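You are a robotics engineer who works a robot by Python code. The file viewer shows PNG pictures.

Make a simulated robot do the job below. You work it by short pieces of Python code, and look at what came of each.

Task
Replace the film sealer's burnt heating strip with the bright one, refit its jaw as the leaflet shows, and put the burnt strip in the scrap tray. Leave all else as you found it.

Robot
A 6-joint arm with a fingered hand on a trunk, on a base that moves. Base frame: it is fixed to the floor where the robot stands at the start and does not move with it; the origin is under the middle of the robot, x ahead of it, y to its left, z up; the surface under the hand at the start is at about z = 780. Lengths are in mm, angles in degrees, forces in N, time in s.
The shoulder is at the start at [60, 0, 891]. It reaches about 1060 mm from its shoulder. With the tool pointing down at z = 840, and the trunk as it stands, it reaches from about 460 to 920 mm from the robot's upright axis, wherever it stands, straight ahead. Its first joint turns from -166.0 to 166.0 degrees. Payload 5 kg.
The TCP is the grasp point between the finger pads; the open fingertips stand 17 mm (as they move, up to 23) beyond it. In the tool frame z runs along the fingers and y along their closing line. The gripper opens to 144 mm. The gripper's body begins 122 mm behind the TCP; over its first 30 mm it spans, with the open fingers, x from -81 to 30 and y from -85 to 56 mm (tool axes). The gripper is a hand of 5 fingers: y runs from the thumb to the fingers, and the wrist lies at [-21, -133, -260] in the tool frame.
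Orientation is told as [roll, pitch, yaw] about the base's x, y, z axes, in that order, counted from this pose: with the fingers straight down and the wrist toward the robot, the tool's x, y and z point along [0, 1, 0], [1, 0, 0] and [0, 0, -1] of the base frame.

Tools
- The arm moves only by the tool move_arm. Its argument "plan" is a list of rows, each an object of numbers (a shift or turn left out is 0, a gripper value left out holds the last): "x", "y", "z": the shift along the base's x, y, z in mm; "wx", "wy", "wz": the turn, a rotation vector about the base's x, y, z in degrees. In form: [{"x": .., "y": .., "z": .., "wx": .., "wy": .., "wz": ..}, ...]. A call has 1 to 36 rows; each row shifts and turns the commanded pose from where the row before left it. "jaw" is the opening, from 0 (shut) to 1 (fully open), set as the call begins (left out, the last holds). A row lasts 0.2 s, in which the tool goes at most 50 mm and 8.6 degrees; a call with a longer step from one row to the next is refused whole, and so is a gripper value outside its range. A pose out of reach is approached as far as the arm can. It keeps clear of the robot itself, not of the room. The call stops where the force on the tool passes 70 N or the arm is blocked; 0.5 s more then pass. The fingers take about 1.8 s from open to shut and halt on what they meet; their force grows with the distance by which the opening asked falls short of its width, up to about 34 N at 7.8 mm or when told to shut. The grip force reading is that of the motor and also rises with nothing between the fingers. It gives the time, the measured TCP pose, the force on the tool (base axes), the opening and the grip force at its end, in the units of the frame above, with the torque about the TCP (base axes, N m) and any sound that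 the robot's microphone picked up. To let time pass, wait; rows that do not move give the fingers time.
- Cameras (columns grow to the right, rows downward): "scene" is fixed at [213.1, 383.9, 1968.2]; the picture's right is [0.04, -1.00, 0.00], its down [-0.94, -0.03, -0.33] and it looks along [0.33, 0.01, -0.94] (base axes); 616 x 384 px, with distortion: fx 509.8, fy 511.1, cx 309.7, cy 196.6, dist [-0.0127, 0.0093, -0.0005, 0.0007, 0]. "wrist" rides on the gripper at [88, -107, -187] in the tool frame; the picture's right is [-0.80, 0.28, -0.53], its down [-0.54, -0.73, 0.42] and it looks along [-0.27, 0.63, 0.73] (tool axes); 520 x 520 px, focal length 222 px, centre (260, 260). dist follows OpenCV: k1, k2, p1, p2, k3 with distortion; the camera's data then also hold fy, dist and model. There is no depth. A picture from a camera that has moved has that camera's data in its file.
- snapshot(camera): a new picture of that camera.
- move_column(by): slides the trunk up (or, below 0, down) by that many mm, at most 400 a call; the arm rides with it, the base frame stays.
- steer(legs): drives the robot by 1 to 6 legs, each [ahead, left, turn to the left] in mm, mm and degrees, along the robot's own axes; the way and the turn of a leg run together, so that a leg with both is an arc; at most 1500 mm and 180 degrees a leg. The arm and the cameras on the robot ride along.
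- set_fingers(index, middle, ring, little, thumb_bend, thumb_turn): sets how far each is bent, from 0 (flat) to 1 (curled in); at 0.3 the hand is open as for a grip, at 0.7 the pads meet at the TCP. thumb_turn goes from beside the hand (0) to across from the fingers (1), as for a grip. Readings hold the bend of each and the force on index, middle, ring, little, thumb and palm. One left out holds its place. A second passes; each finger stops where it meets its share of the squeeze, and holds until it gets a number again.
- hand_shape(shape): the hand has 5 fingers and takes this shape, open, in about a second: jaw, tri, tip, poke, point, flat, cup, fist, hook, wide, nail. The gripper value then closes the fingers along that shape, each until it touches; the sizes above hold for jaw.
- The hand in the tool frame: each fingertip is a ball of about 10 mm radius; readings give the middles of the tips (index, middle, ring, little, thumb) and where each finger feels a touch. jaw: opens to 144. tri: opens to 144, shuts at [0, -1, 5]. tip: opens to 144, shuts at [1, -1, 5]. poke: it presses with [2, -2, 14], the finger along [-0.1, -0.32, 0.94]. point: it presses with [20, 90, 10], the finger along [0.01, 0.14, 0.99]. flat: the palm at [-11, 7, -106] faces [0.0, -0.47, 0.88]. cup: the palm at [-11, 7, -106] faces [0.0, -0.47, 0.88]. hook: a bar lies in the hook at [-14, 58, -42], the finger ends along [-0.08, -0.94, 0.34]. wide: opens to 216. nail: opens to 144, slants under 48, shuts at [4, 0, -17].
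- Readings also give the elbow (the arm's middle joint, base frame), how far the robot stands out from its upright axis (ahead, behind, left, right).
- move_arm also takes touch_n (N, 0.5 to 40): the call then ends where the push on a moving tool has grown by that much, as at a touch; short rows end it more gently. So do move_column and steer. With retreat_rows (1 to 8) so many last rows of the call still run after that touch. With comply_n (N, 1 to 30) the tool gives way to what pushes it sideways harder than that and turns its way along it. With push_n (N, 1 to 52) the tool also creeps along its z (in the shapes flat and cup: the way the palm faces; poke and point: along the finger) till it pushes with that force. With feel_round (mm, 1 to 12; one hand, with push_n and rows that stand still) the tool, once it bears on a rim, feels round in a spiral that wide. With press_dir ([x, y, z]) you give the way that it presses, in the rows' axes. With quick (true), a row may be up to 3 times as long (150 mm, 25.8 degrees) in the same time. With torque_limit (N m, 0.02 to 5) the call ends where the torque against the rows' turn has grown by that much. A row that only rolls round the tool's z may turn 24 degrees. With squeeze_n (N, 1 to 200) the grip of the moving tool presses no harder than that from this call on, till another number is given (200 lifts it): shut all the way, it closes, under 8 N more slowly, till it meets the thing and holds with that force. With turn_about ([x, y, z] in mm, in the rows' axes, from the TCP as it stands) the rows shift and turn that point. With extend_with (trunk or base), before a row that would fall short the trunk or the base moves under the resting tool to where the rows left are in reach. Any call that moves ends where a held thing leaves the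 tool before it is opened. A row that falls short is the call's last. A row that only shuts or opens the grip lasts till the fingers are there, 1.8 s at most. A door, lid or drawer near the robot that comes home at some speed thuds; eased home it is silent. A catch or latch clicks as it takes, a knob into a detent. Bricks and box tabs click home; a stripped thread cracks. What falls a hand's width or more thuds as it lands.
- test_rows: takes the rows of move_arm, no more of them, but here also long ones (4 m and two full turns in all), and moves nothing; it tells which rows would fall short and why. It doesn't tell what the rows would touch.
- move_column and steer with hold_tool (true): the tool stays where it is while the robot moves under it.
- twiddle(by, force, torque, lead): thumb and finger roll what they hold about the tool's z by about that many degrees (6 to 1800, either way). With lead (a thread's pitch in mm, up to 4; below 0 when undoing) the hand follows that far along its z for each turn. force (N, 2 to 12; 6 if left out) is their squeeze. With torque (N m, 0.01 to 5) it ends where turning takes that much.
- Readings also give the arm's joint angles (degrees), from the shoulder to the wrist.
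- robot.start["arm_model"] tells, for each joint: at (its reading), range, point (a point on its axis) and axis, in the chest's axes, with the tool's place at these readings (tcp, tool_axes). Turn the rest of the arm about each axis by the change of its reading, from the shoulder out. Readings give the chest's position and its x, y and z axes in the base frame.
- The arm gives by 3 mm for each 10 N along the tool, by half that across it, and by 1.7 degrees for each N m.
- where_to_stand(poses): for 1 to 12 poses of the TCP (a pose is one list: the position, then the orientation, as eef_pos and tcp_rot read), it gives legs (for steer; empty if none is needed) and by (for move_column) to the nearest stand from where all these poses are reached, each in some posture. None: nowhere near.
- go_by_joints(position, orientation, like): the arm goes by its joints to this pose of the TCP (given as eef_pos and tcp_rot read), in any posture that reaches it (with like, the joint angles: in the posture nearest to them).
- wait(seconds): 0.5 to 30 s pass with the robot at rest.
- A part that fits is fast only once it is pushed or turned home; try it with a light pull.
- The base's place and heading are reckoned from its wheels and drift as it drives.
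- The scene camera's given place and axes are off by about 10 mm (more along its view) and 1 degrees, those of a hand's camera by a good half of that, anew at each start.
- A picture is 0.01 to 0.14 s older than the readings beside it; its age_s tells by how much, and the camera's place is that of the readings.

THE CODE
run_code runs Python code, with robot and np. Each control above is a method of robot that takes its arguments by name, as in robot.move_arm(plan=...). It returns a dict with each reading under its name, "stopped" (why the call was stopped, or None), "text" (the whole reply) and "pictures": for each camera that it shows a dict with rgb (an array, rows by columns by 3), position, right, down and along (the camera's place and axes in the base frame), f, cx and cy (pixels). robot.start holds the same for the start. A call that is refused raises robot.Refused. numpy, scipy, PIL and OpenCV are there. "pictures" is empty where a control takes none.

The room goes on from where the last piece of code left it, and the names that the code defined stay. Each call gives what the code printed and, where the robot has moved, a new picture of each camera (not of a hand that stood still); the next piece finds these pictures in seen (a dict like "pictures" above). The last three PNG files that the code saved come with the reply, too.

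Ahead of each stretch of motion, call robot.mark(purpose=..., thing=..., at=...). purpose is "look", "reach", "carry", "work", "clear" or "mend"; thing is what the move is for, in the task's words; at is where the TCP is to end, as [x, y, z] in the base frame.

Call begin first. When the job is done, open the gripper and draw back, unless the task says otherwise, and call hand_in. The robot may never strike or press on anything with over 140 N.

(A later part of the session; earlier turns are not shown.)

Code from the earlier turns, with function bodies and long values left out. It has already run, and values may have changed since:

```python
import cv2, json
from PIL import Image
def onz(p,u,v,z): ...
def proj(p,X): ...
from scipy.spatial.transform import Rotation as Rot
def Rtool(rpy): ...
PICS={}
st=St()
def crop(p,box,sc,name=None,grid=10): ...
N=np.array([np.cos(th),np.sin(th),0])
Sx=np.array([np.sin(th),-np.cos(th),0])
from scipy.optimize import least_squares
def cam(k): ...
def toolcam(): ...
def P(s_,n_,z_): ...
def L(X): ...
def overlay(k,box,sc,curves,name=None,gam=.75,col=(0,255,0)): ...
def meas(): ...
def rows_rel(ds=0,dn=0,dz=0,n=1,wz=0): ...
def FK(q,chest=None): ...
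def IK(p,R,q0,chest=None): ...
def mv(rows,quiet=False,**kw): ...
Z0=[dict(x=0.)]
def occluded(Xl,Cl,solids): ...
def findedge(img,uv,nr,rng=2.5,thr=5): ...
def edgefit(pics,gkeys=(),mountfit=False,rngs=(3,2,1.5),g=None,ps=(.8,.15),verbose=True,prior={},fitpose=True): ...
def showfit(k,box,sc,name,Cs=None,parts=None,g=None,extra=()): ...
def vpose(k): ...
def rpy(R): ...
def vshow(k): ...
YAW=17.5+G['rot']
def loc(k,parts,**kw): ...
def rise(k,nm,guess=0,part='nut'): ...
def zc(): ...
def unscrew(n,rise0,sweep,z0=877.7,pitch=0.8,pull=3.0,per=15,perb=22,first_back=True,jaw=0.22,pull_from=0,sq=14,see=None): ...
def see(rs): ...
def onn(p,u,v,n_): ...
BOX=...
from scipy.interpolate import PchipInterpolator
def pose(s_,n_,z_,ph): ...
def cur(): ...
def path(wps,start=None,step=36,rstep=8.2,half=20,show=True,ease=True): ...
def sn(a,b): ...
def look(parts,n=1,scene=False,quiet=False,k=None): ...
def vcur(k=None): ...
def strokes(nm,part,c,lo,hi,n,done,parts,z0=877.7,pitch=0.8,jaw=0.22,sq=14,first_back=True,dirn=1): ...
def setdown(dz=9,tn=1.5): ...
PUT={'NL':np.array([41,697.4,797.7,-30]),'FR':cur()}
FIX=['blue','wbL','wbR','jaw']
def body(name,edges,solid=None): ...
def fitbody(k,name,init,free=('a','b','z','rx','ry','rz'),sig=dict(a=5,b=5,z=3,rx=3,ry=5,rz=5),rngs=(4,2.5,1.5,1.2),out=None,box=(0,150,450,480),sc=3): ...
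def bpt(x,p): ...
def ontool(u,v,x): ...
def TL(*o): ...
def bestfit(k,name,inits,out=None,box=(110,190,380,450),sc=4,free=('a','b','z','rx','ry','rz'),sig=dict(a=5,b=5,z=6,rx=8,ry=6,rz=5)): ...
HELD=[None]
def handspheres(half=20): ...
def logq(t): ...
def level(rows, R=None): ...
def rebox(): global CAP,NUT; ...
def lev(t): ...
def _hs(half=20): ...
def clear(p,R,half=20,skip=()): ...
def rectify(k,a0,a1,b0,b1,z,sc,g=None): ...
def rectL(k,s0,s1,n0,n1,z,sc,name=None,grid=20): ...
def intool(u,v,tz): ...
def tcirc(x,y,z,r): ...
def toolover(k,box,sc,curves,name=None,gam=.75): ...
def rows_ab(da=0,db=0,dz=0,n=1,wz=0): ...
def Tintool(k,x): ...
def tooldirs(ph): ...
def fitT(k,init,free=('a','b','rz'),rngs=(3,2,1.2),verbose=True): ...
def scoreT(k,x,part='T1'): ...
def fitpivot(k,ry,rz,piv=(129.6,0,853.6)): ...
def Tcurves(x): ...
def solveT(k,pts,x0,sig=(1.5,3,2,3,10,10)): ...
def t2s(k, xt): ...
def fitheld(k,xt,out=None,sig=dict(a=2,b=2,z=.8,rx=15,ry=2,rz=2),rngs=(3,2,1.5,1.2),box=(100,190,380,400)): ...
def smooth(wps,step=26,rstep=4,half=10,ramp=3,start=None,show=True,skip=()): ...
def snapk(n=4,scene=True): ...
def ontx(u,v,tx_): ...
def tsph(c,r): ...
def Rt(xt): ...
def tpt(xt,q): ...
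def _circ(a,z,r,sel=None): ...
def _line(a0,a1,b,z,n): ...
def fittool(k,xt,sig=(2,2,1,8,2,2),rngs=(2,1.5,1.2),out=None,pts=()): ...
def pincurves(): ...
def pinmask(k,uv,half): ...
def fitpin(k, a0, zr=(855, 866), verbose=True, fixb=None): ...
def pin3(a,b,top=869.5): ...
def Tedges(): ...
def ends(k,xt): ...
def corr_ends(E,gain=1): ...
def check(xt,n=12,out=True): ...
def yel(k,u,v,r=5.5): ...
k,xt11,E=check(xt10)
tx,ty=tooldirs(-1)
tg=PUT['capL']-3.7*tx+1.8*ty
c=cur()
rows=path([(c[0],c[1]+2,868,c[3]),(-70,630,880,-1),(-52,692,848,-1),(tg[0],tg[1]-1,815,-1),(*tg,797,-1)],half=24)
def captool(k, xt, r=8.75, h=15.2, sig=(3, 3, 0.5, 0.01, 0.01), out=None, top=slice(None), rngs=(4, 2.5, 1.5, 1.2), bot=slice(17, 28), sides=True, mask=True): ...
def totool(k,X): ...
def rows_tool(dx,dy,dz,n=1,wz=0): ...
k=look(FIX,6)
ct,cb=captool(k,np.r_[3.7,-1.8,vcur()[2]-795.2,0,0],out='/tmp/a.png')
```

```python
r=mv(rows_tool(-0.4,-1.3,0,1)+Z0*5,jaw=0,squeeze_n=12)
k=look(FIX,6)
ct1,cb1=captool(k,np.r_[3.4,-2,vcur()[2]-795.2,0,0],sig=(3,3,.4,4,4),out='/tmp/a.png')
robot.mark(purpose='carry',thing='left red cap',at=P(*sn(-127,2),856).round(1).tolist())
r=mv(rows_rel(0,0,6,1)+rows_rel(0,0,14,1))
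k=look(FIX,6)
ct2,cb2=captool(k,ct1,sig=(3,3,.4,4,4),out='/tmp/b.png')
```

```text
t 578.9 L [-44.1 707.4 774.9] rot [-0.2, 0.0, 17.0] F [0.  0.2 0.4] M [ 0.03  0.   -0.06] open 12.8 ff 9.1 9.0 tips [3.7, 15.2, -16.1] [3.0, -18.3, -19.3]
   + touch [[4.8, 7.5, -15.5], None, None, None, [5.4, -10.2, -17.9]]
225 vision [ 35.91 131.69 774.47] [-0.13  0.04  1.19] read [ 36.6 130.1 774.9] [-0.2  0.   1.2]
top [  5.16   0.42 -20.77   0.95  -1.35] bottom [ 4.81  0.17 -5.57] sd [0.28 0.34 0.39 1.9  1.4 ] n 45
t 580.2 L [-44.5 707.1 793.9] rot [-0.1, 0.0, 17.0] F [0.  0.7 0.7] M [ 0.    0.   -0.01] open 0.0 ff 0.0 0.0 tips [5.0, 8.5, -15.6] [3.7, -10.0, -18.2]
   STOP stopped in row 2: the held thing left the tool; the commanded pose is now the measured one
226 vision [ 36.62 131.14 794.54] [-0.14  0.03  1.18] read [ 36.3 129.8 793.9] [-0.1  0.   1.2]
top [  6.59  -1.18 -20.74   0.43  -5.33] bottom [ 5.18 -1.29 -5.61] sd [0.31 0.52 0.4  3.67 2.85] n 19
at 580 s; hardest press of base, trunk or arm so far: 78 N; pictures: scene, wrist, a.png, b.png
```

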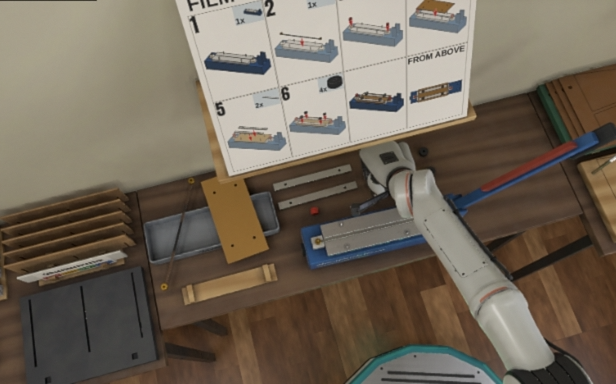

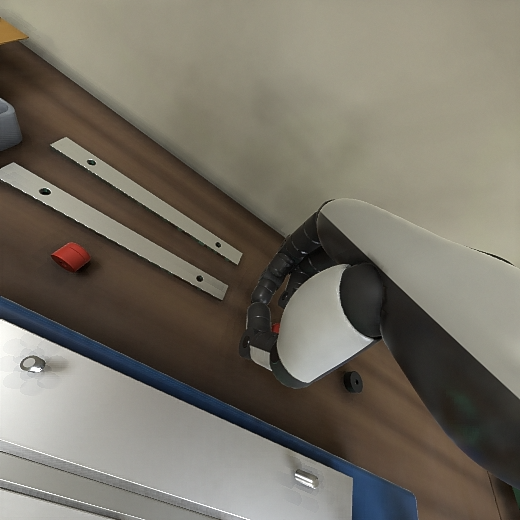

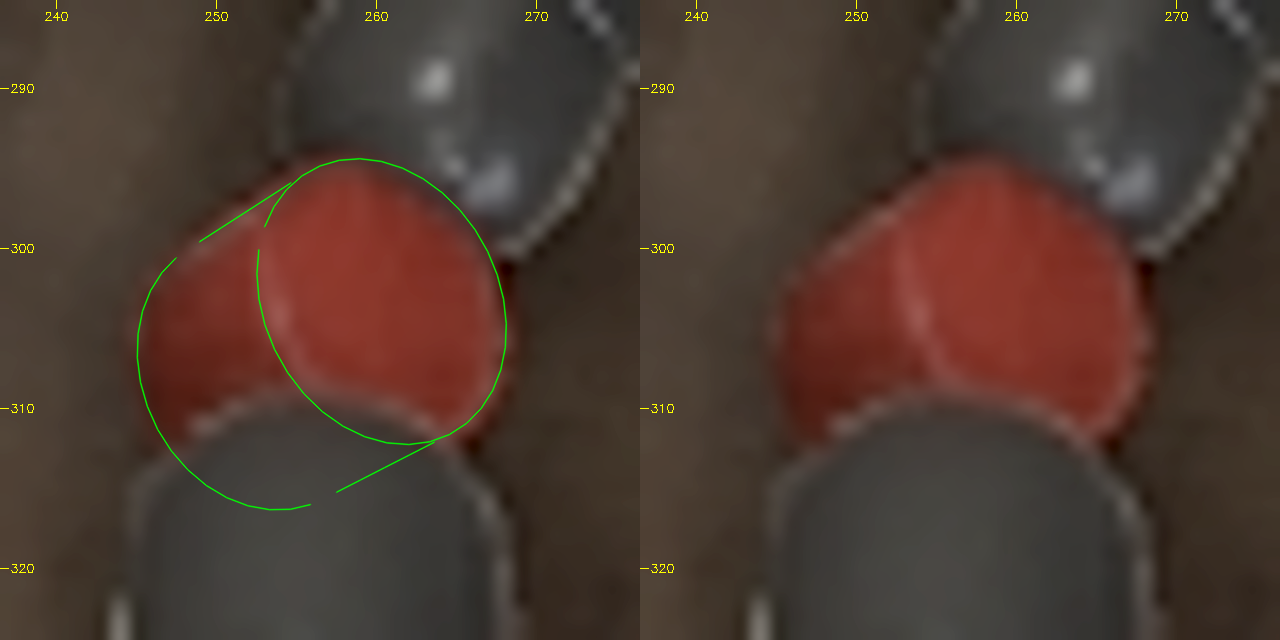

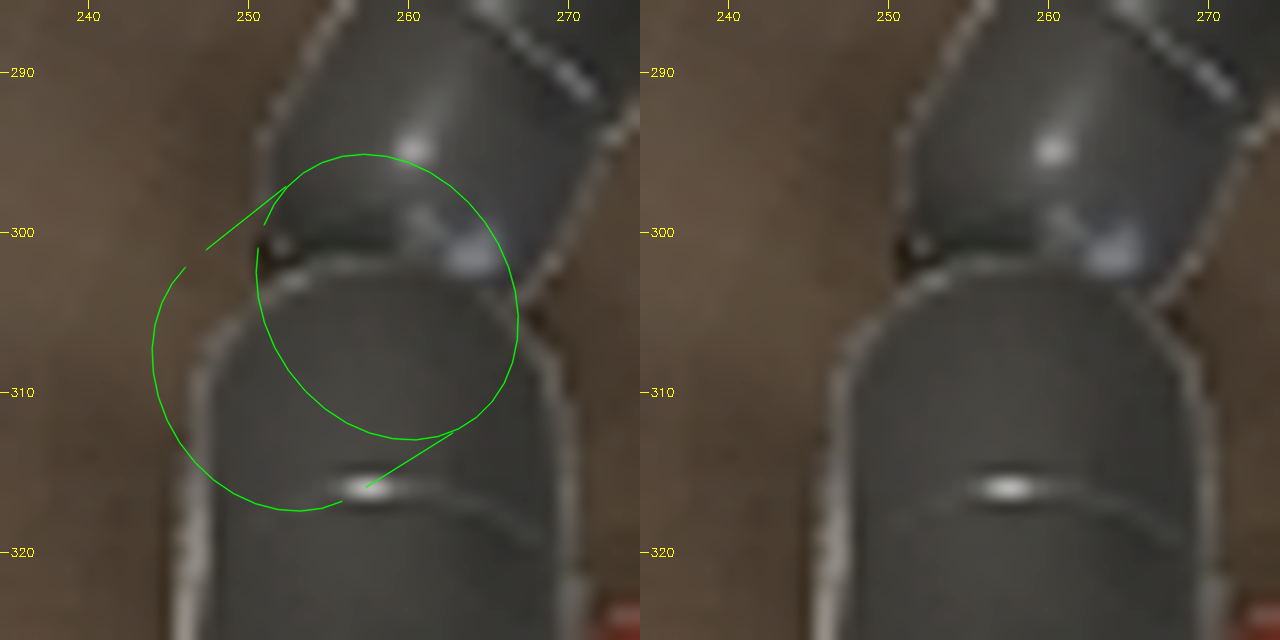

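```python
k=look(FIX,12,True)
a=crop(PICS[k],(42,228,102,288),12);b=crop(PICS['S'+k],(300,196,330,226),24,grid=5)
Image.fromarray(np.hstack([a,b])).save('/tmp/a.png')
print(L(onz(cam(k),71,257.5,788.7)), L(onz(cam('S'+k),314.5,210.7,788.7)))
a2=crop(seen['wrist'],(42,228,102,288),12);Image.fromarray(np.hstack([a2,crop(PICS['226'],(42,228,102,288),12)])).save('/tmp/b.png')
```

```text
227 vision [ 36.62 131.14 794.54] [-0.14  0.03  1.18] read [ 36.3 129.8 793.9] [-0.1  0.   1.2]
[-197.87611712  672.98292263  788.7       ] [-195.92272723  672.20367565  788.7       ]
at 580 s; hardest press of base, trunk or arm so far: 78 N; pictures: a.png, b.png
```

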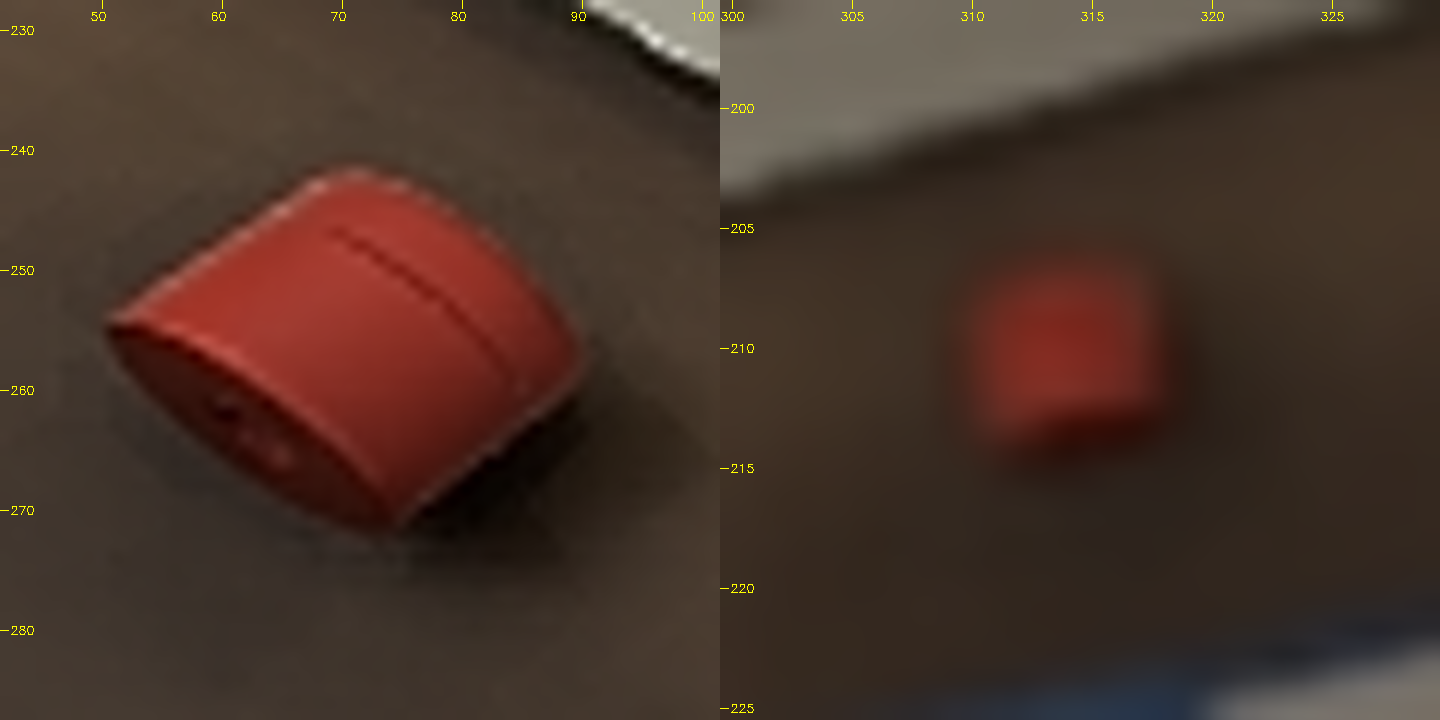

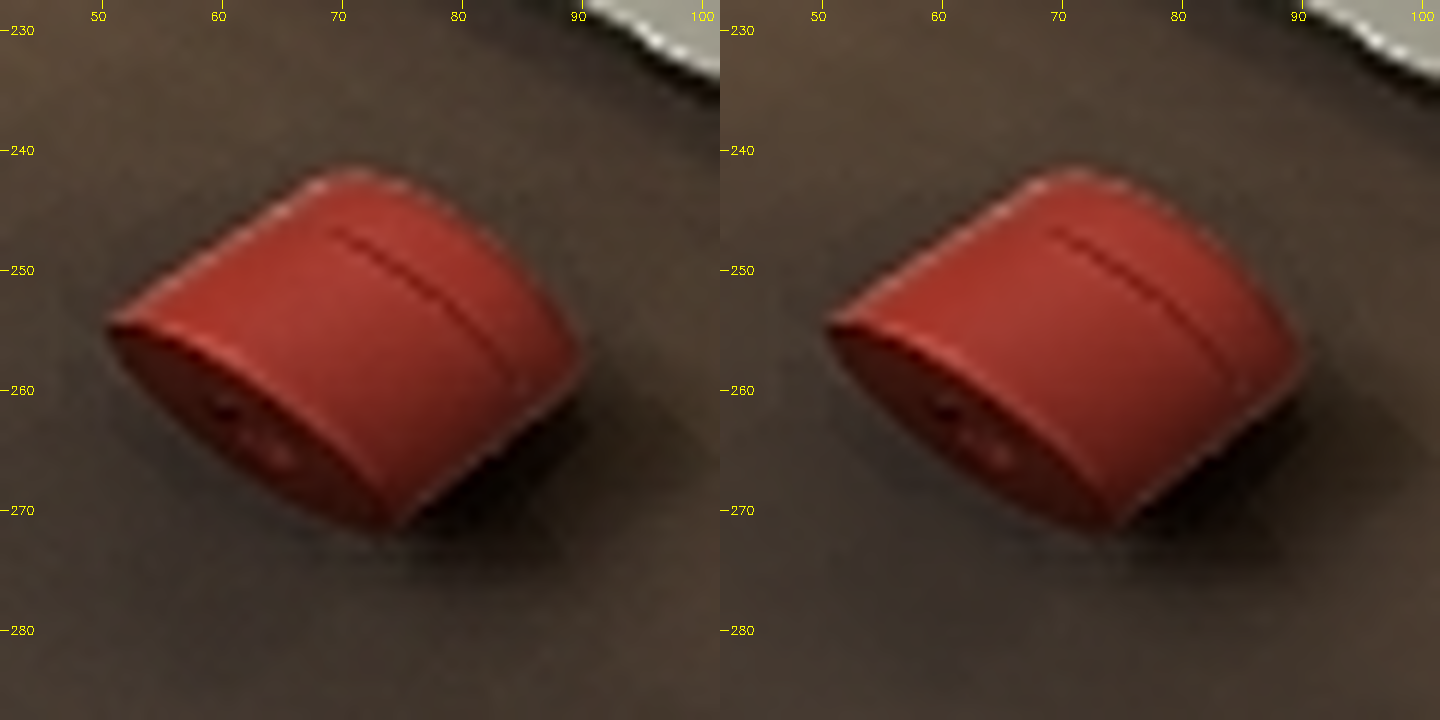

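```python
def lying_model(x,C,r=8.75,h=15.2):
    # x: s,n of centre, heading of the axis toward the closed end (deg from +s); C camera position in base frame
    c=P(x[0],x[1],780+r);ax=np.cos(np.radians(x[2]))*Sx+np.sin(np.radians(x[2]))*N;u=np.array([0,0,1.]);w=np.cross(ax,u)
    d=C-c;a0=np.arctan2(d@w,d@u);rr=np.hypot(d@w,d@u);t=np.arange(30)*2*np.pi/30
    cir=lambda tt,z:(c+z*ax+r*(np.cos(tt)[:,None]*u+np.sin(tt)[:,None]*w),-np.sin(tt)[:,None]*u+np.cos(tt)[:,None]*w)
    sg=np.sign(d@ax);E=[cir(t,sg*h/2),cir(a0+np.radians(np.arange(-75,76,10)),-sg*h/2)]
    for s in(-1,1):
        a=a0+s*np.arccos(r/rr);zz=np.linspace(-h/2+1.5,h/2-1.5,8)[:,None];E.append((c+zz*ax+r*(np.cos(a)*u+np.sin(a)*w),np.tile(ax,(8,1))))
    return E
def fitlying(k,x,out=None,rngs=(4,2.5,1.5),maskthumb=False):
    pc=cam(k);img=cv2.GaussianBlur(np.sqrt(PICS[k]['rgb'].astype(np.float32))*16,(0,0),.5);x=np.array(x,float);x0=x.copy()
    M=lambda x:[np.vstack(q) for q in zip(*lying_model(x,pc['position']))]
    for rng in rngs:
        X,T=M(x);uv=proj(pc,X);t=proj(pc,X+T*.3)-uv;t/=np.linalg.norm(t,axis=1)[:,None];nr=np.c_[-t[:,1],t[:,0]];e,ok=findedge(img,uv,nr,rng)
        if maskthumb:
            p,R=vpose(k);D=X-pc['position'];D/=np.linalg.norm(D,axis=1)[:,None]
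            for off in ((0,0,0),(0,-10,-4),(0,-20,-8)):
                w=p+R@(PICS[k]['tips'][4]+off)-pc['position'];ok&=np.linalg.norm(w-(D@w)[:,None]*D,axis=1)>11.3
        o=least_squares(lambda x:np.r_[((proj(pc,M(x)[0])-e)*nr).sum(1)[ok]/.35,(x-x0)/[4,4,15]],x,loss='cauchy');x=o.x
    print('lying',x.round(2),ok.sum())
    if out:
        u=np.round(proj(pc,P(x[0],x[1],788.7))[0]).astype(int);box=(u[0]-26,u[1]-26,u[0]+26,u[1]+26)
        Image.fromarray(np.hstack([overlay(k,box,13,[q[0] for q in lying_model(x,pc['position'])]),overlay(k,box,13,[])])).save(out)
    return x
xl=fitlying('227',(-197.9,673,86),'/tmp/a.png')
print(st.r['joint angles'],[(j['range']) for j in robot.start['arm_model']['joints']] if 'joints' in robot.start['arm_model'] else robot.start['arm_model'])
```

```text
lying [-197.62  673.78   84.23] 62
[-22.3, 16.6, 0.0, 102.2, -15.1, 28.3, 4.2] {'at': [-59.52, -9.75, 0.0, 98.03, -58.3, 87.61, 38.22], 'range': [[-164.0, 164.0], [-84.0, 118.0], [0.0, 0.0], [2.0, 147.0], [-164.0, 164.0], [-164.0, 164.0], [-172.0, 172.0]], 'point': [[59.9, -0.8, -171.4], [59.9, -1.0, 0.3], [50.7, -16.6, 104.8], [49.0, -19.8, 355.5], [115.0, 92.2, 398.7], [256.4, 332.6, 407.3], [298.5, 332.7, 351.4]], 'axis': [[0.0002, 0.0011, -1.0], [-0.8618, 0.5072, 0.0004], [0.0, 0.0, 0.0], [-0.8618, 0.5072, 0.0004], [0.507, 0.8614, 0.031], [-0.1273, 0.6815, -0.7207], [0.6015, 0.0014, -0.7989]], 'slides': [False, False, False, False, False, False, False], 'tcp': [389.6, 354.3, 147.1], 'tool_axes': [[-0.0002, 1.0, 0.0016], [1.0, 0.0002, -0.0004], [-0.0004, 0.0016, -1.0]]}
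at 580 s; hardest press of base, trunk or arm so far: 78 N; pictures: a.png
```

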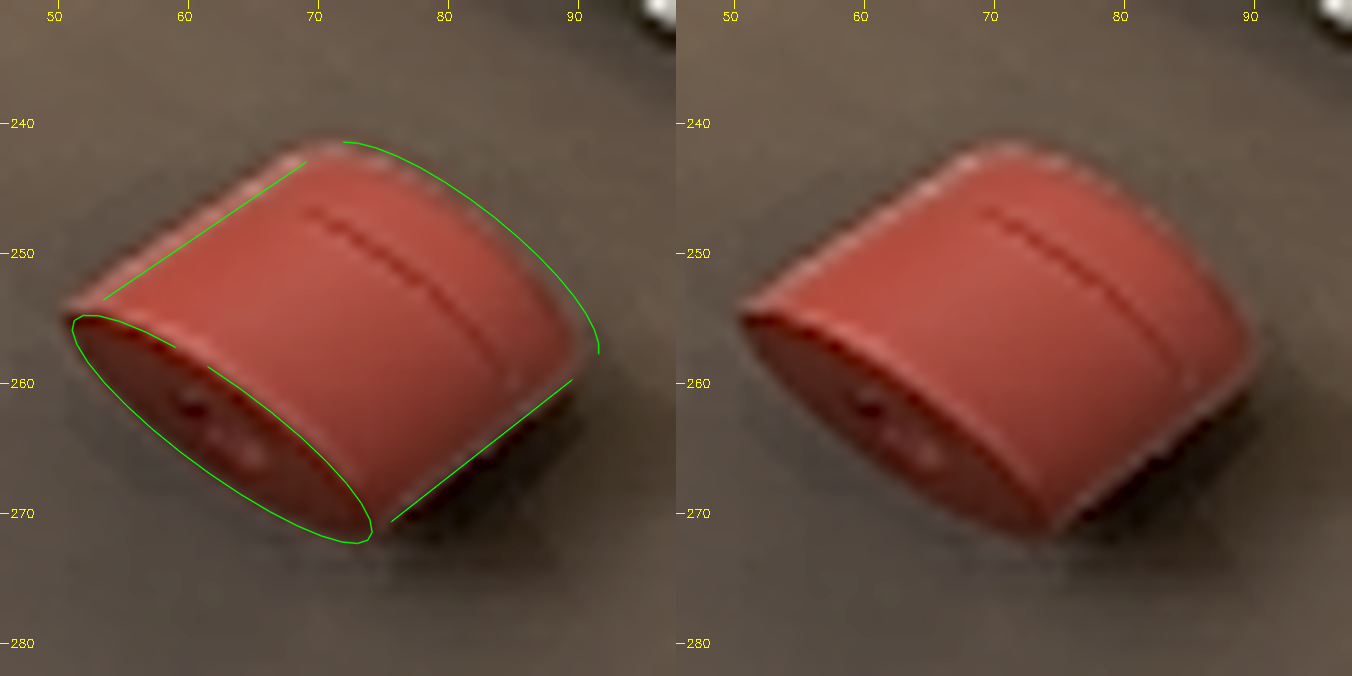

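```python
pc=cam('227');img=cv2.GaussianBlur(np.sqrt(PICS['227']['rgb'].astype(np.float32))*16,(0,0),.5);x=np.array([-197.9,673,87,9,14.2])
M=lambda x:[np.vstack(q) for q in zip(*lying_model(x,pc['position'],x[3],x[4]))]
for rng in(2,1.5,1.2):
    X,T=M(x);uv=proj(pc,X);t=proj(pc,X+T*.3)-uv;t/=np.linalg.norm(t,axis=1)[:,None];nr=np.c_[-t[:,1],t[:,0]];e,ok=findedge(img,uv,nr,rng)
    o=least_squares(lambda x:((proj(pc,M(x)[0])-e)*nr).sum(1)[ok]/.35,x,loss='cauchy');x=o.x
print(x.round(2));xl=x.copy()
overlay('227',(45,232,97,284),14,[q[0] for q in lying_model(x,pc['position'],x[3],x[4])],'/tmp/a.png')
PP=np.array([3.3,-1.5,-16.7])
def pose5(s_,n_,z_,ph,le,pp=None):
    R=Rtool([0,0,YAW+ph])@Rot.from_euler('y',-le,degrees=True).as_matrix();return P(s_,n_,z_)-R@(PP if pp is None else pp),R
def cur5(p=None,R=None,pp=None):
    p=meas() if p is None else p;R=Rtool(st.r['tcp_rot']) if R is None else R
    y=R[:,1];ph=np.degrees(np.arctan2(y[1],y[0]))-YAW;return np.r_[L(p+R@(PP if pp is None else pp)),(ph+180)%360-180,np.degrees(np.arcsin(-R[2,0]))]
def armclear(q):
    _,_,pts,_=FK(q);out={}
    seg=np.vstack([np.linspace(pts[4],pts[5],14),np.linspace(pts[5],pts[6],4)]);Q=np.array([L(p) for p in seg])
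    for k_ in('shelf','wall'):
        b=BOX[k_];lo=np.array(b[::2]);hi=np.array(b[1::2]);out['arm-'+k_]=(np.linalg.norm(np.maximum(np.maximum(lo-Q,Q-hi),0),axis=1)-52).min()
    return out
def path5(wps,start=None,step=36,rstep=8,half=20,ramp=1,show=True,q0=None,skip=()):
    W=np.array([cur5() if start is None else start]+[list(w) for w in wps],float)
    d=np.maximum(np.linalg.norm(np.diff(W[:,:3],axis=0),axis=1)/step,np.linalg.norm(np.diff(W[:,3:],axis=0),axis=1)/rstep);u=np.r_[0,np.cumsum(np.maximum(d,1e-3))]
    f=PchipInterpolator(u,W);uu=np.linspace(0,u[-1],800);Q=f(uu)
    c=np.r_[0,np.cumsum(np.maximum(np.linalg.norm(np.diff(Q[:,:3],axis=0),axis=1)/step,np.linalg.norm(np.diff(Q[:,3:],axis=0),axis=1)/rstep))]
    n=int(np.ceil(c[-1]+ramp));i=np.arange(n);w=np.minimum(1,np.minimum(i+1,n-i)/(ramp+1))
    cc=np.r_[0,np.cumsum(w)]/w.sum()*c[-1];Ps=[pose5(*q) for q in f(np.interp(cc,c,uu))];rows=[]
    for (p0,R0_),(p1,R1) in zip(Ps[:-1],Ps[1:]):
        v=p1-p0;w_=Rot.from_matrix(R1@R0_.T).as_rotvec(degrees=True);rows.append(dict(zip(('x','y','z','wx','wy','wz'),map(float,np.r_[v,w_]))))
    if show:
        m={};q=np.array(st.r['joint angles'] if q0 is None else q0,float);qs=[]
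        for w_ in f(np.linspace(0,u[-1],40)):
            p,R=pose5(*w_);q,cost=IK(p,R,q);qs.append(np.r_[q,cost])
            for k_,v in {**clear(p,R,half,skip),**armclear(q)}.items(): m[k_]=min(m.get(k_,1e9),v)
        print(len(rows),'rows; clearance',{k_:round(v) for k_,v in m.items() if v<35});print(np.array(qs)[[0,8,16,24,32,39]].round());path5.q=q
    return rows
BOX.pop('pcapL',None);BOX['bars']=(-281,-79,700,770,780,785)
print(cur5())
ph=xl[2]+0.0
A=(xl[0],xl[1],790.5,ph,-15)
r1=path5([(-60,705,840,10,0),(-130,690,845,48,-6),(-190,675,828,ph-3,-14),(A[0],A[1],812,ph,-15)],half=24)
print({k_:round(v) for k_,v in clear(*pose5(*A),24).items() if v<35})
r2=path5([(A[0],A[1],830,ph-3,-12),(-150,690,870,45,8),(-85,703,860,0,36),(-52,706,825,-22,52),(-50,706,792,-24,53)],start=A,q0=path5.q,half=17)
```

```text
[-197.92  673.34   83.72    9.12   14.19]
[-4.78687657e+01  7.05646063e+02  8.10594215e+02 -7.48799022e-01
  1.00000000e-01]
12 rows; clearance {'shelf': 31, 'brack': 33, 'base': 12, 'jaw': 17, 'studs': 19, 'table': 20, 'pcapR': 26, 'bars': 26, 'arm-shelf': 16}
[[ -23.   17.    0.  103.  -16.   28.    5.    0.]
 [ -20.   17.    0.   98.    9.   35.  -36.    0.]
 [ -19.   20.    0.   93.   21.   48.  -65.    0.]
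 [ -20.   27.    0.   84.   22.   65.  -85.    0.]
 [ -21.   36.    0.   71.   16.   85. -100.    0.]
 [ -24.   47.    0.   58.    9.   99. -111.    0.]]
{'base': 32, 'trayR': 30, 'table': 0, 'bars': 15}
19 rows; clearance {'shelf': 8, 'brack': 19, 'base': 28, 'jaw': 30, 'trayN': 24, 'trayR': 7, 'studs': 32, 'table': 0, 'pcapR': 16, 'bars': 15, 'arm-shelf': 2}
[[ -24.   48.    0.   60.   10.   97. -111.    0.]
 [ -24.   28.    0.   79.   19.   71.  -95.    0.]
 [ -28.   15.    0.   96.    7.   38.  -54.    0.]
 [ -37.   15.    0.   99.  -53.   41.   13.    0.]
 [ -43.   29.    0.   85.  -82.   77.   25.    0.]
 [ -43.   46.    0.   71.  -92.   99.   21.    0.]]
at 580 s; hardest press of base, trunk or arm so far: 78 N; pictures: a.png
```

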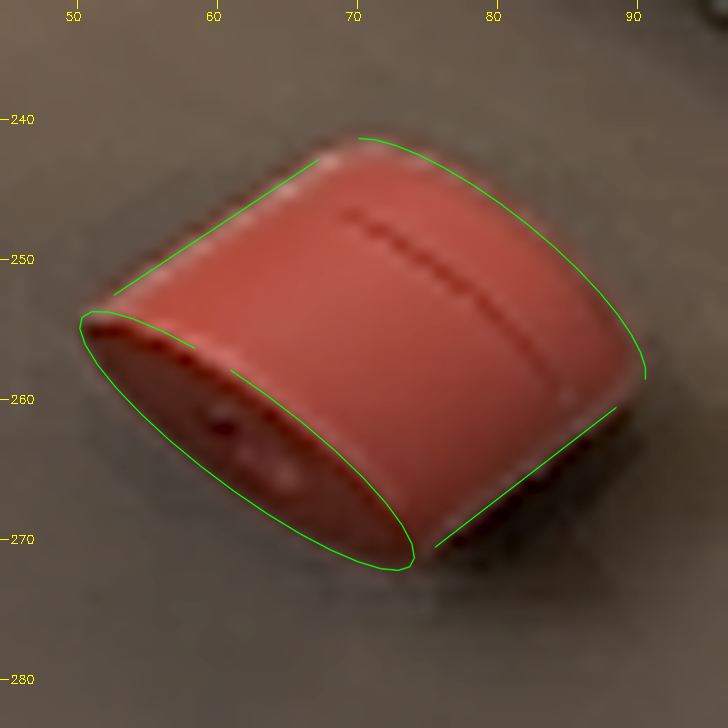

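```python
ph=xl[2]-0.25+0.25
ax=np.array([np.cos(np.radians(xl[2])),np.sin(np.radians(xl[2]))]);cA=xl[:2]-1.0*ax
A=(cA[0],cA[1],790.3,ph,-15)
W1=[(-58,705,832,8,0),(-125,690,836,46,-6),(-188,675,824,ph-3,-14),(A[0],A[1],813,ph,-15)]
r1=path5(W1,half=24)
print(robot.test_rows(plan=r1)['text'])
W2=[(A[0]+3,A[1]+1,812,ph-2,-13),(-150,692,832,50,10),(-82,725,830,9,40),(-48,740,812,-9,52),(-45,740,796,-10,53)]
r2=path5(W2,start=A,q0=path5.q,half=17)
print(robot.test_rows(plan=r1+rows_rel(0,0,-22.7,1)+r2)['text'])
print({k_:round(v) for k_,v in clear(*pose5(-45,740,791,-10,53),17).items() if v<35})
```

```text
12 rows; clearance {'base': 12, 'jaw': 17, 'studs': 19, 'table': 20, 'pcapR': 26, 'bars': 28, 'arm-shelf': 23}
[[ -23.   17.    0.  103.  -16.   28.    5.    0.]
 [ -20.   17.    0.   99.   10.   34.  -36.    0.]
 [ -19.   21.    0.   94.   23.   47.  -66.    0.]
 [ -19.   27.    0.   85.   23.   64.  -85.    0.]
 [ -21.   36.    0.   72.   17.   83. -100.    0.]
 [ -24.   46.    0.   58.    9.   99. -111.    0.]]
every row is in reach
fingertips at the last pose, as now bent (base frame): [[578.0, 401.0, 812.0], [611.0, 392.0, 858.0], [637.0, 393.0, 863.0], [655.0, 395.0, 868.0], [585.0, 383.0, 815.0]]
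17 rows; clearance {'wall': 32, 'base': 13, 'jaw': 12, 'trayN': 27, 'trayR': 24, 'studs': 20, 'table': 0, 'pinL': 14, 'pcapR': 21, 'bars': 12, 'arm-shelf': 27}
[[ -24.   47.    0.   60.   10.   97. -111.    0.]
 [ -23.   30.    0.   82.   21.   68.  -98.    0.]
 [ -27.   17.    0.   98.   17.   34.  -68.    0.]
 [ -35.   17.    0.  102.  -49.   28.    8.    0.]
 [ -41.   26.    0.   93.  -81.   58.   28.    0.]
 [ -42.   41.    0.   78.  -92.   82.   24.    0.]]
every row is in reach
fingertips at the last pose, as now bent (base frame): [[704.0, 266.0, 794.0], [684.0, 295.0, 839.0], [681.0, 290.0, 865.0], [679.0, 287.0, 883.0], [685.0, 265.0, 797.0]]
{'wall': 32, 'base': 18, 'jaw': 31, 'trayN': 25, 'trayR': 22, 'table': 0, 'pcapR': 21, 'bars': 7}
at 580 s; hardest press of base, trunk or arm so far: 78 N; pictures: scene, wrist
```

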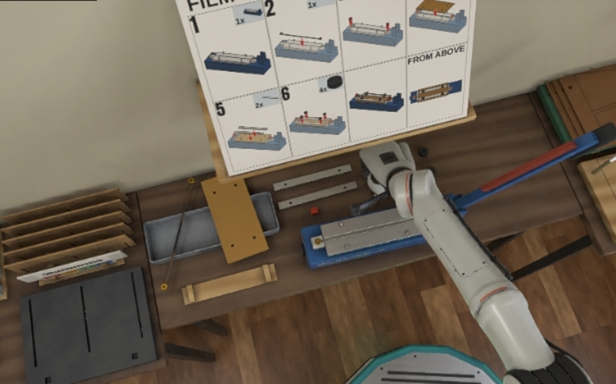

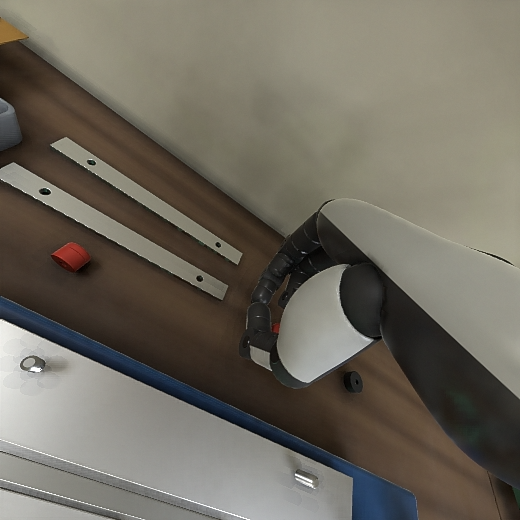

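```python
robot.mark(purpose='mend',thing='left red cap',at=pose5(*A)[0].round(1).tolist())
r=mv(r1+Z0,jaw=0.19)
k=look(FIX,8,True)
v5=cur5(*vpose(k));print(v5.round(2),A)
xl2=fitlying(k,xl[:3],'/tmp/a.png',maskthumb=True)
```

```text
t 583.4 L [-201.   670.2  794.7] rot [15.0, -0.2, 101.4] F [-0.2 -0.4 -0.4] M [-0.02 -0.   -0.01] open 24.6 ff 0.0 0.1 tips [3.0, 23.1, -16.9] [2.8, -24.7, -16.9]
228 vision [-119.92   89.17  792.55] [14.99 -0.25 85.49] read [-119.    88.1  794.7] [15.  -0.2 85.6]
[-200.17  672.17  809.52   83.51  -14.99] (np.float64(-198.0279870056902), np.float64(672.343743048494), 790.3, np.float64(83.7157999810822), -15)
lying [-199.36  673.26   83.58] 41
at 583 s; hardest press of base, trunk or arm so far: 78 N; pictures: scene, wrist, a.png
```

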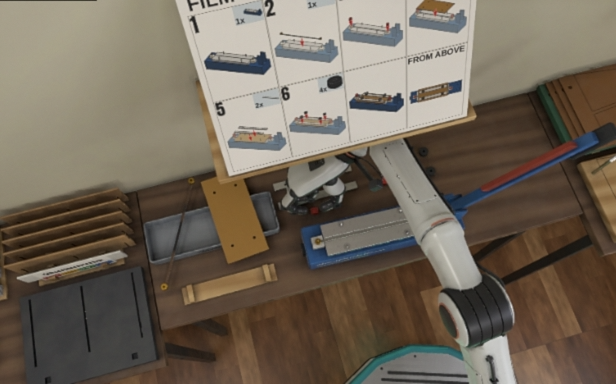

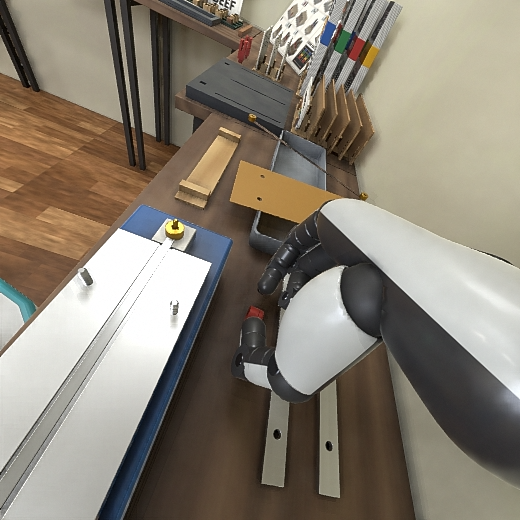

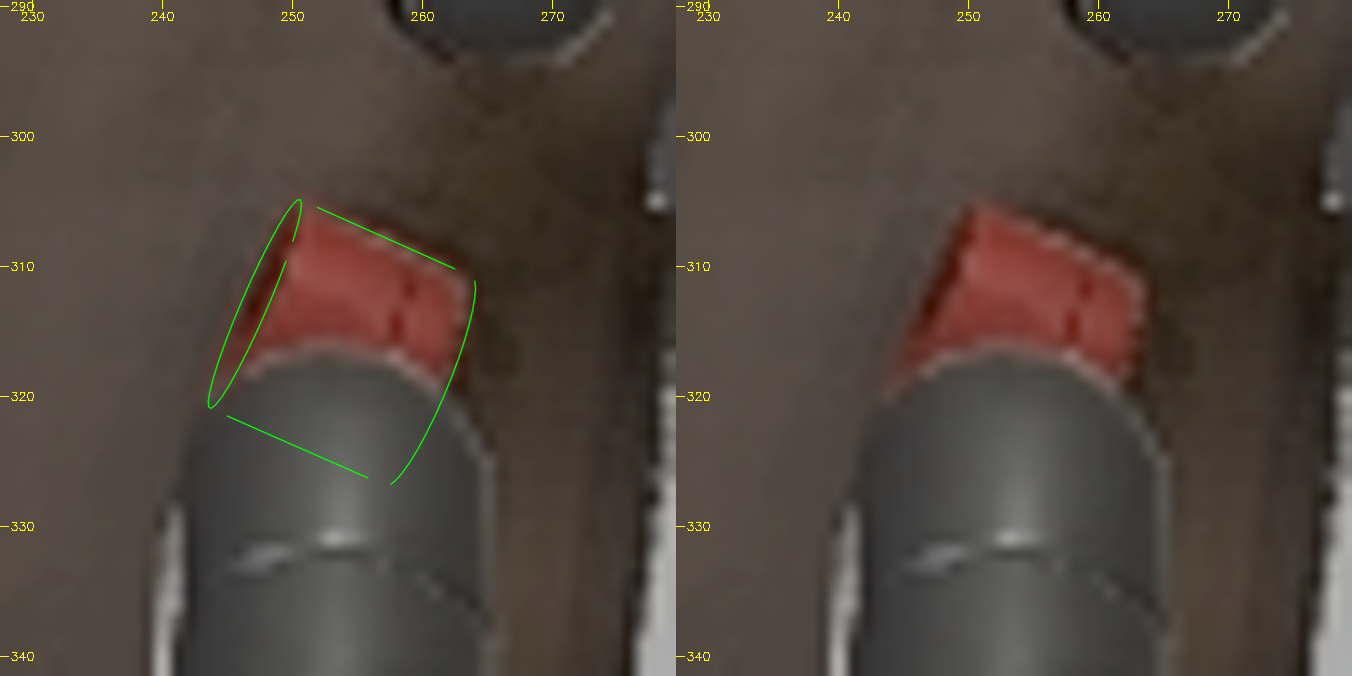

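```python
def lying_model(x,C,r=9.0,h=14.0,_f=lying_model): return _f(x,C,r,h)
R=Rtool(st.r['tcp_rot']);w=-2.5*R[:,0]
rows=rows_rel(0.5,0,-6,1)+rows_rel(0,0,-9,2)+rows_rel(0,0,-7,4)
rows[0].update(wx=float(w[0]),wy=float(w[1]),wz=float(w[2]))
r=mv(rows,touch_n=1.5)
k=look(FIX,8)
v5=cur5(*vpose(k));print(v5.round(2))
xl2=fitlying(k,xl2,'/tmp/a.png',maskthumb=True)
p,R=vpose(k);print('tips',[L(p+R@np.array(st.r['fingertips'][i])).round(1) for i in(0,4)],'cap in tool',totool(k,P(*xl2[:2],789)).round(1))
```

```text
t 585.7 L [-198.9  672.1  775.5] rot [15.2, -2.4, 100.8] F [0.4 0.6 0.4] M [-0.01 -0.02  0.02] open 24.9 ff 0.1 0.6 tips [3.0, 23.1, -16.9] [3.0, -24.6, -17.7]
   STOP stopped in row 7: the force on the tool changed by as much as was asked; the commanded pose now lies on the row's line, as far along as the tool got
   + touch [None, None, None, None, [-2.2, -17.0, -6.3]]
229 vision [-118.81   90.76  774.  ] [15.09 -2.58 85.01] read [-117.    90.2  775.5] [15.2 -2.4 85. ]
[-198.32  673.66  790.9    83.03  -15.08]
lying [-199.68  673.16   82.43] 62
tips [array([-222.7,  676.9,  792.1]), array([-175.3,  671.5,  790.8])] cap in tool [  3.4  -0.3 -14.6]
at 586 s; hardest press of base, trunk or arm so far: 78 N; pictures: scene, wrist, a.png
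```

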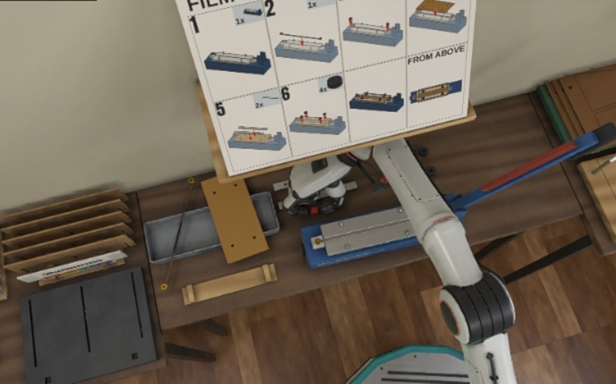

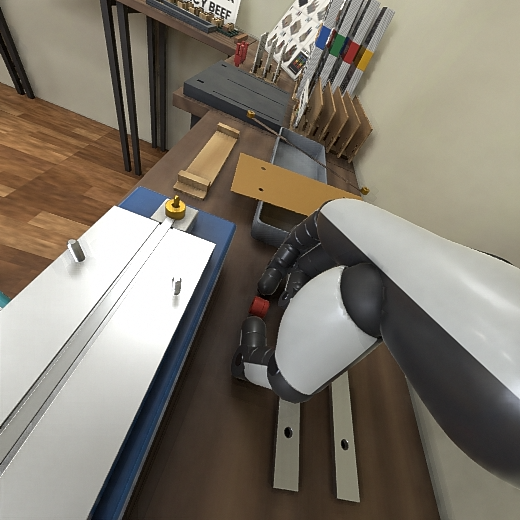

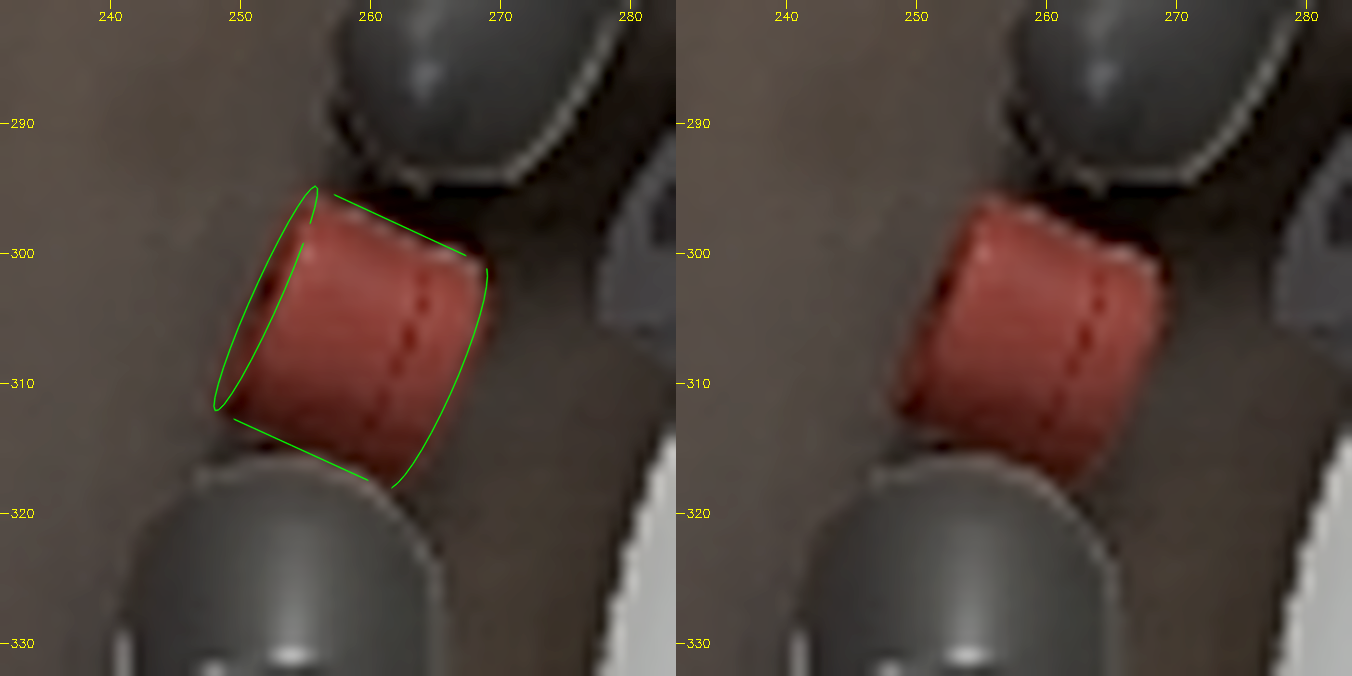

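```python
r=mv(rows_rel(-1.0,-2.0,0,1)+Z0*8,jaw=0,squeeze_n=3.5)
k1=look(FIX,4)
r=mv(rows_rel(0,0,3,2))
k2=look(FIX,4)
Image.fromarray(np.hstack([crop(PICS[q],(235,280,285,335),14) for q in(k1,k2)])).save('/tmp/a.png')
```

```text
t 587.6 L [-199.9  668.2  776.1] rot [15.3, -2.3, 100.8] F [-0.   0.2  0.2] M [-0.03  0.02  0.02] open 13.1 ff 2.6 2.5 tips [3.5, 16.2, -16.0] [3.1, -17.7, -18.4]
   + touch [[3.0, 7.9, -15.5], None, None, None, [3.1, -9.0, -16.3]]
230 vision [-119.64   88.79  774.57] [15.13 -2.59 84.97] read [-117.9   86.3  776.1] [15.3 -2.3 85. ]
t 588.4 L [-199.8  670.1  778.1] rot [15.2, -2.4, 100.9] F [-0.2 -1.1  0.6] M [ 0.   -0.03  0.01] open 13.1 ff 2.6 2.5 tips [3.5, 16.2, -16.0] [3.1, -17.7, -18.4]
   + touch [[3.8, 8.1, -15.1], None, None, None, [2.9, -9.6, -15.2]]
231 vision [-119.7    88.79  777.1 ] [15.13 -2.64 84.96] read [-117.9   88.1  778.1] [15.2 -2.4 85.1]
at 588 s; hardest press of base, trunk or arm so far: 78 N; pictures: scene, wrist, a.png
```

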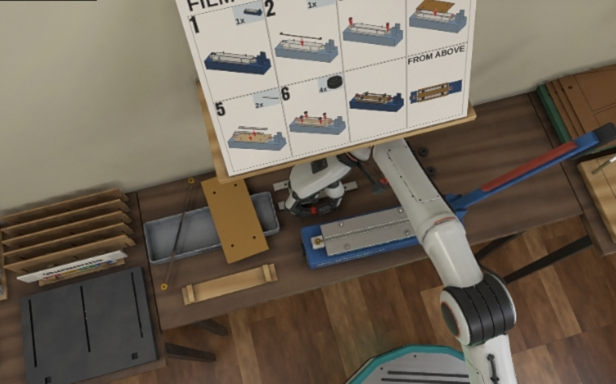

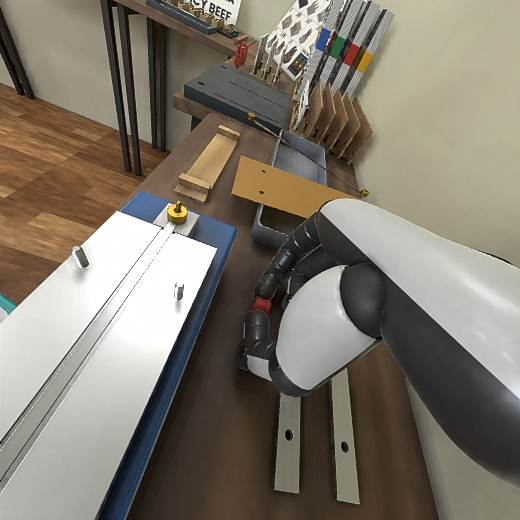

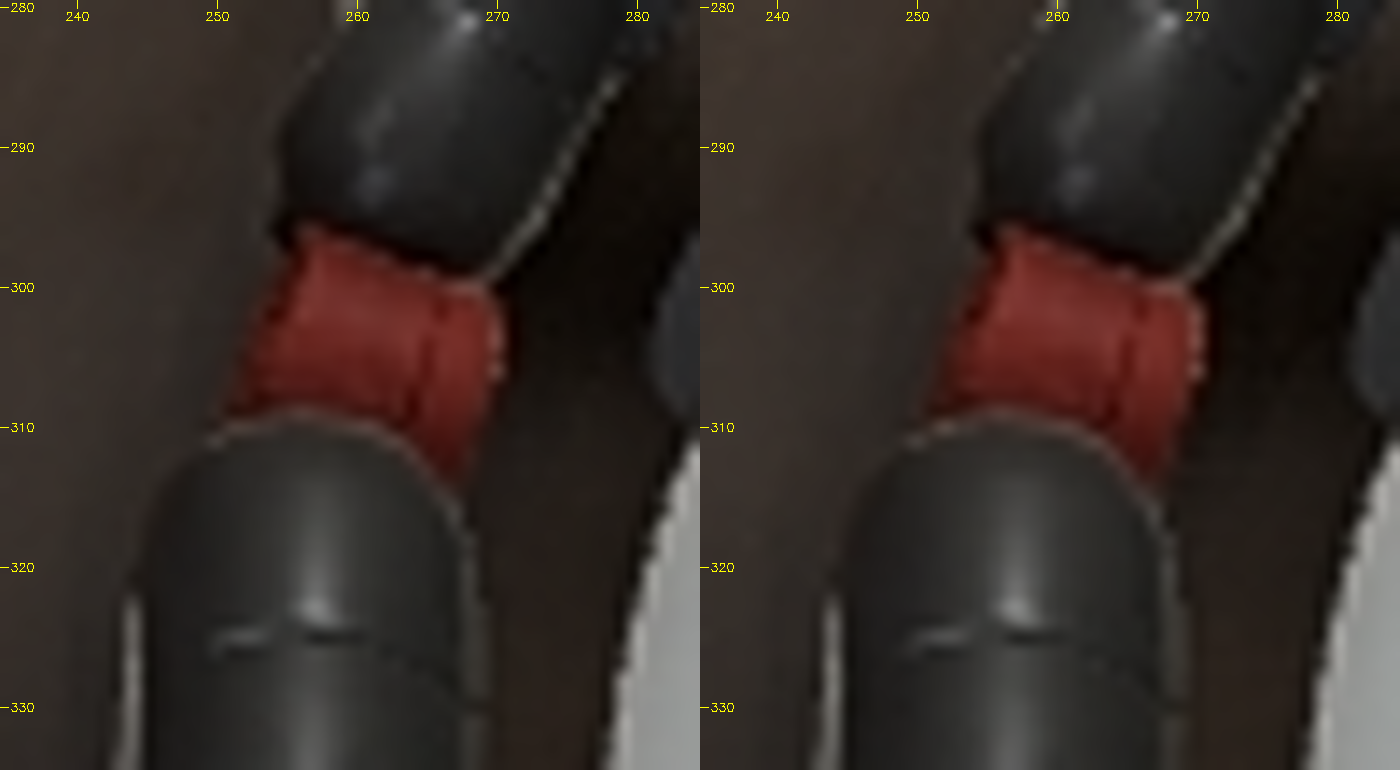

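```python
c5=cur5();print(c5)
W2=[(c5[0]+3,c5[1]+1,814,c5[3]-2,-13),(-150,695,833,50,10),(-82,727,831,9,40),(-48,740,813,-9,52),(-45,740,799,-10,54)]
r2=path5(W2,half=17,ramp=1)
r=mv(r2)
k=snapk(6)
print(cur5())
Image.fromarray(crop(PICS[k],(235,280,285,335),14)).save('/tmp/a.png')
```

```text
[-197.51139294  671.04096516  795.00329104   83.15120098  -15.18634561]
16 rows; clearance {'wall': 32, 'base': 15, 'jaw': 14, 'trayN': 27, 'trayR': 23, 'studs': 23, 'table': 5, 'pinL': 16, 'pcapR': 21, 'bars': 14, 'arm-shelf': 27}
[[ -24.   47.    0.   60.   10.   97. -111.    0.]
 [ -23.   29.    0.   82.   21.   67.  -97.    0.]
 [ -27.   18.    0.   98.   16.   34.  -67.    0.]
 [ -35.   17.    0.  101.  -49.   29.    7.    0.]
 [ -41.   26.    0.   92.  -81.   57.   27.    0.]
 [ -42.   42.    0.   78.  -92.   82.   23.    0.]]
t 592.2 L [-29.9 738.7 790.8] rot [-54.0, -1.2, 10.1] F [-0.3 -0.3  0.3] M [0.01 0.04 0.02] open 12.5 ff 2.3 2.2 tips [3.5, 16.2, -16.0] [3.1, -17.7, -18.4]
   + touch [[2.5, 7.8, -14.8], None, None, None, [1.9, -8.9, -15.2]]
[-45.39460317 739.02134606 797.91327671  -7.64879902  53.9827081 ]
at 592 s; hardest press of base, trunk or arm so far: 78 N; pictures: scene, wrist, a.png
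```

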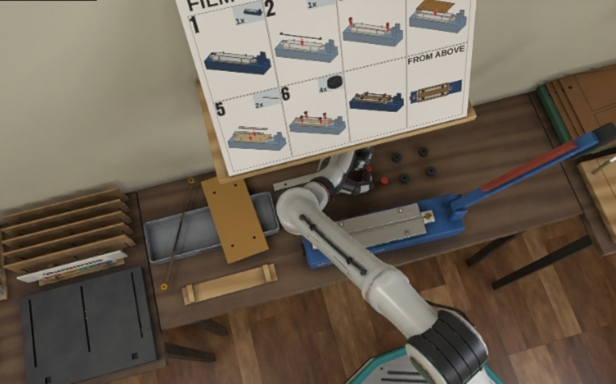

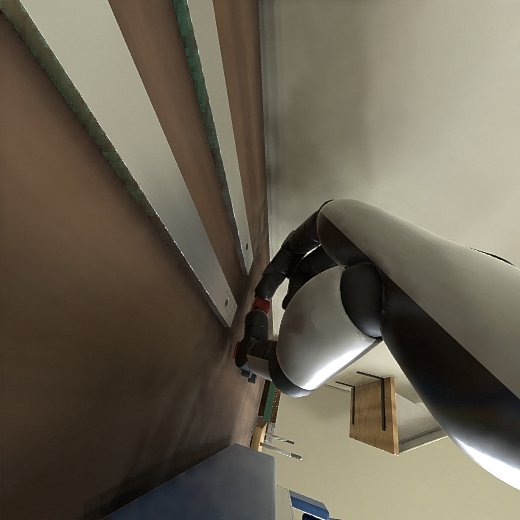

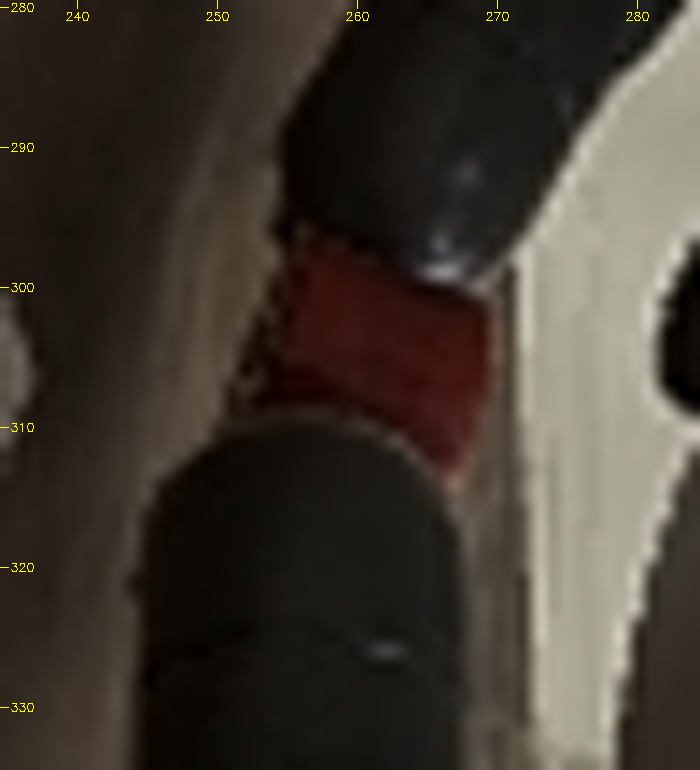

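```python
r=mv(rows_rel(0,0,-10,5),touch_n=1.3)
k=snapk(6)
print(cur5())
Image.fromarray(crop(PICS[k],(225,270,295,390),8)).save('/tmp/a.png')
```

```text
t 593.9 L [-30.6 738.4 786.1] rot [-54.2, -1.2, 10.2] F [-0.7  0.1  1.7] M [-0.04  0.02  0.04] open 12.5 ff 2.4 4.2 tips [3.5, 16.2, -16.0] [3.1, -17.7, -18.4]
   STOP stopped in row 5: the force on the tool changed by as much as was asked; the commanded pose now lies on the row's line, as far along as the tool got
   + touch [[2.7, 8.3, -15.3], None, None, None, [6.4, -9.8, -11.0]]
[-46.14228692 738.70207745 793.15931349  -7.54879902  54.18258061]
at 594 s; hardest press of base, trunk or arm so far: 78 N; pictures: scene, wrist, a.png
```

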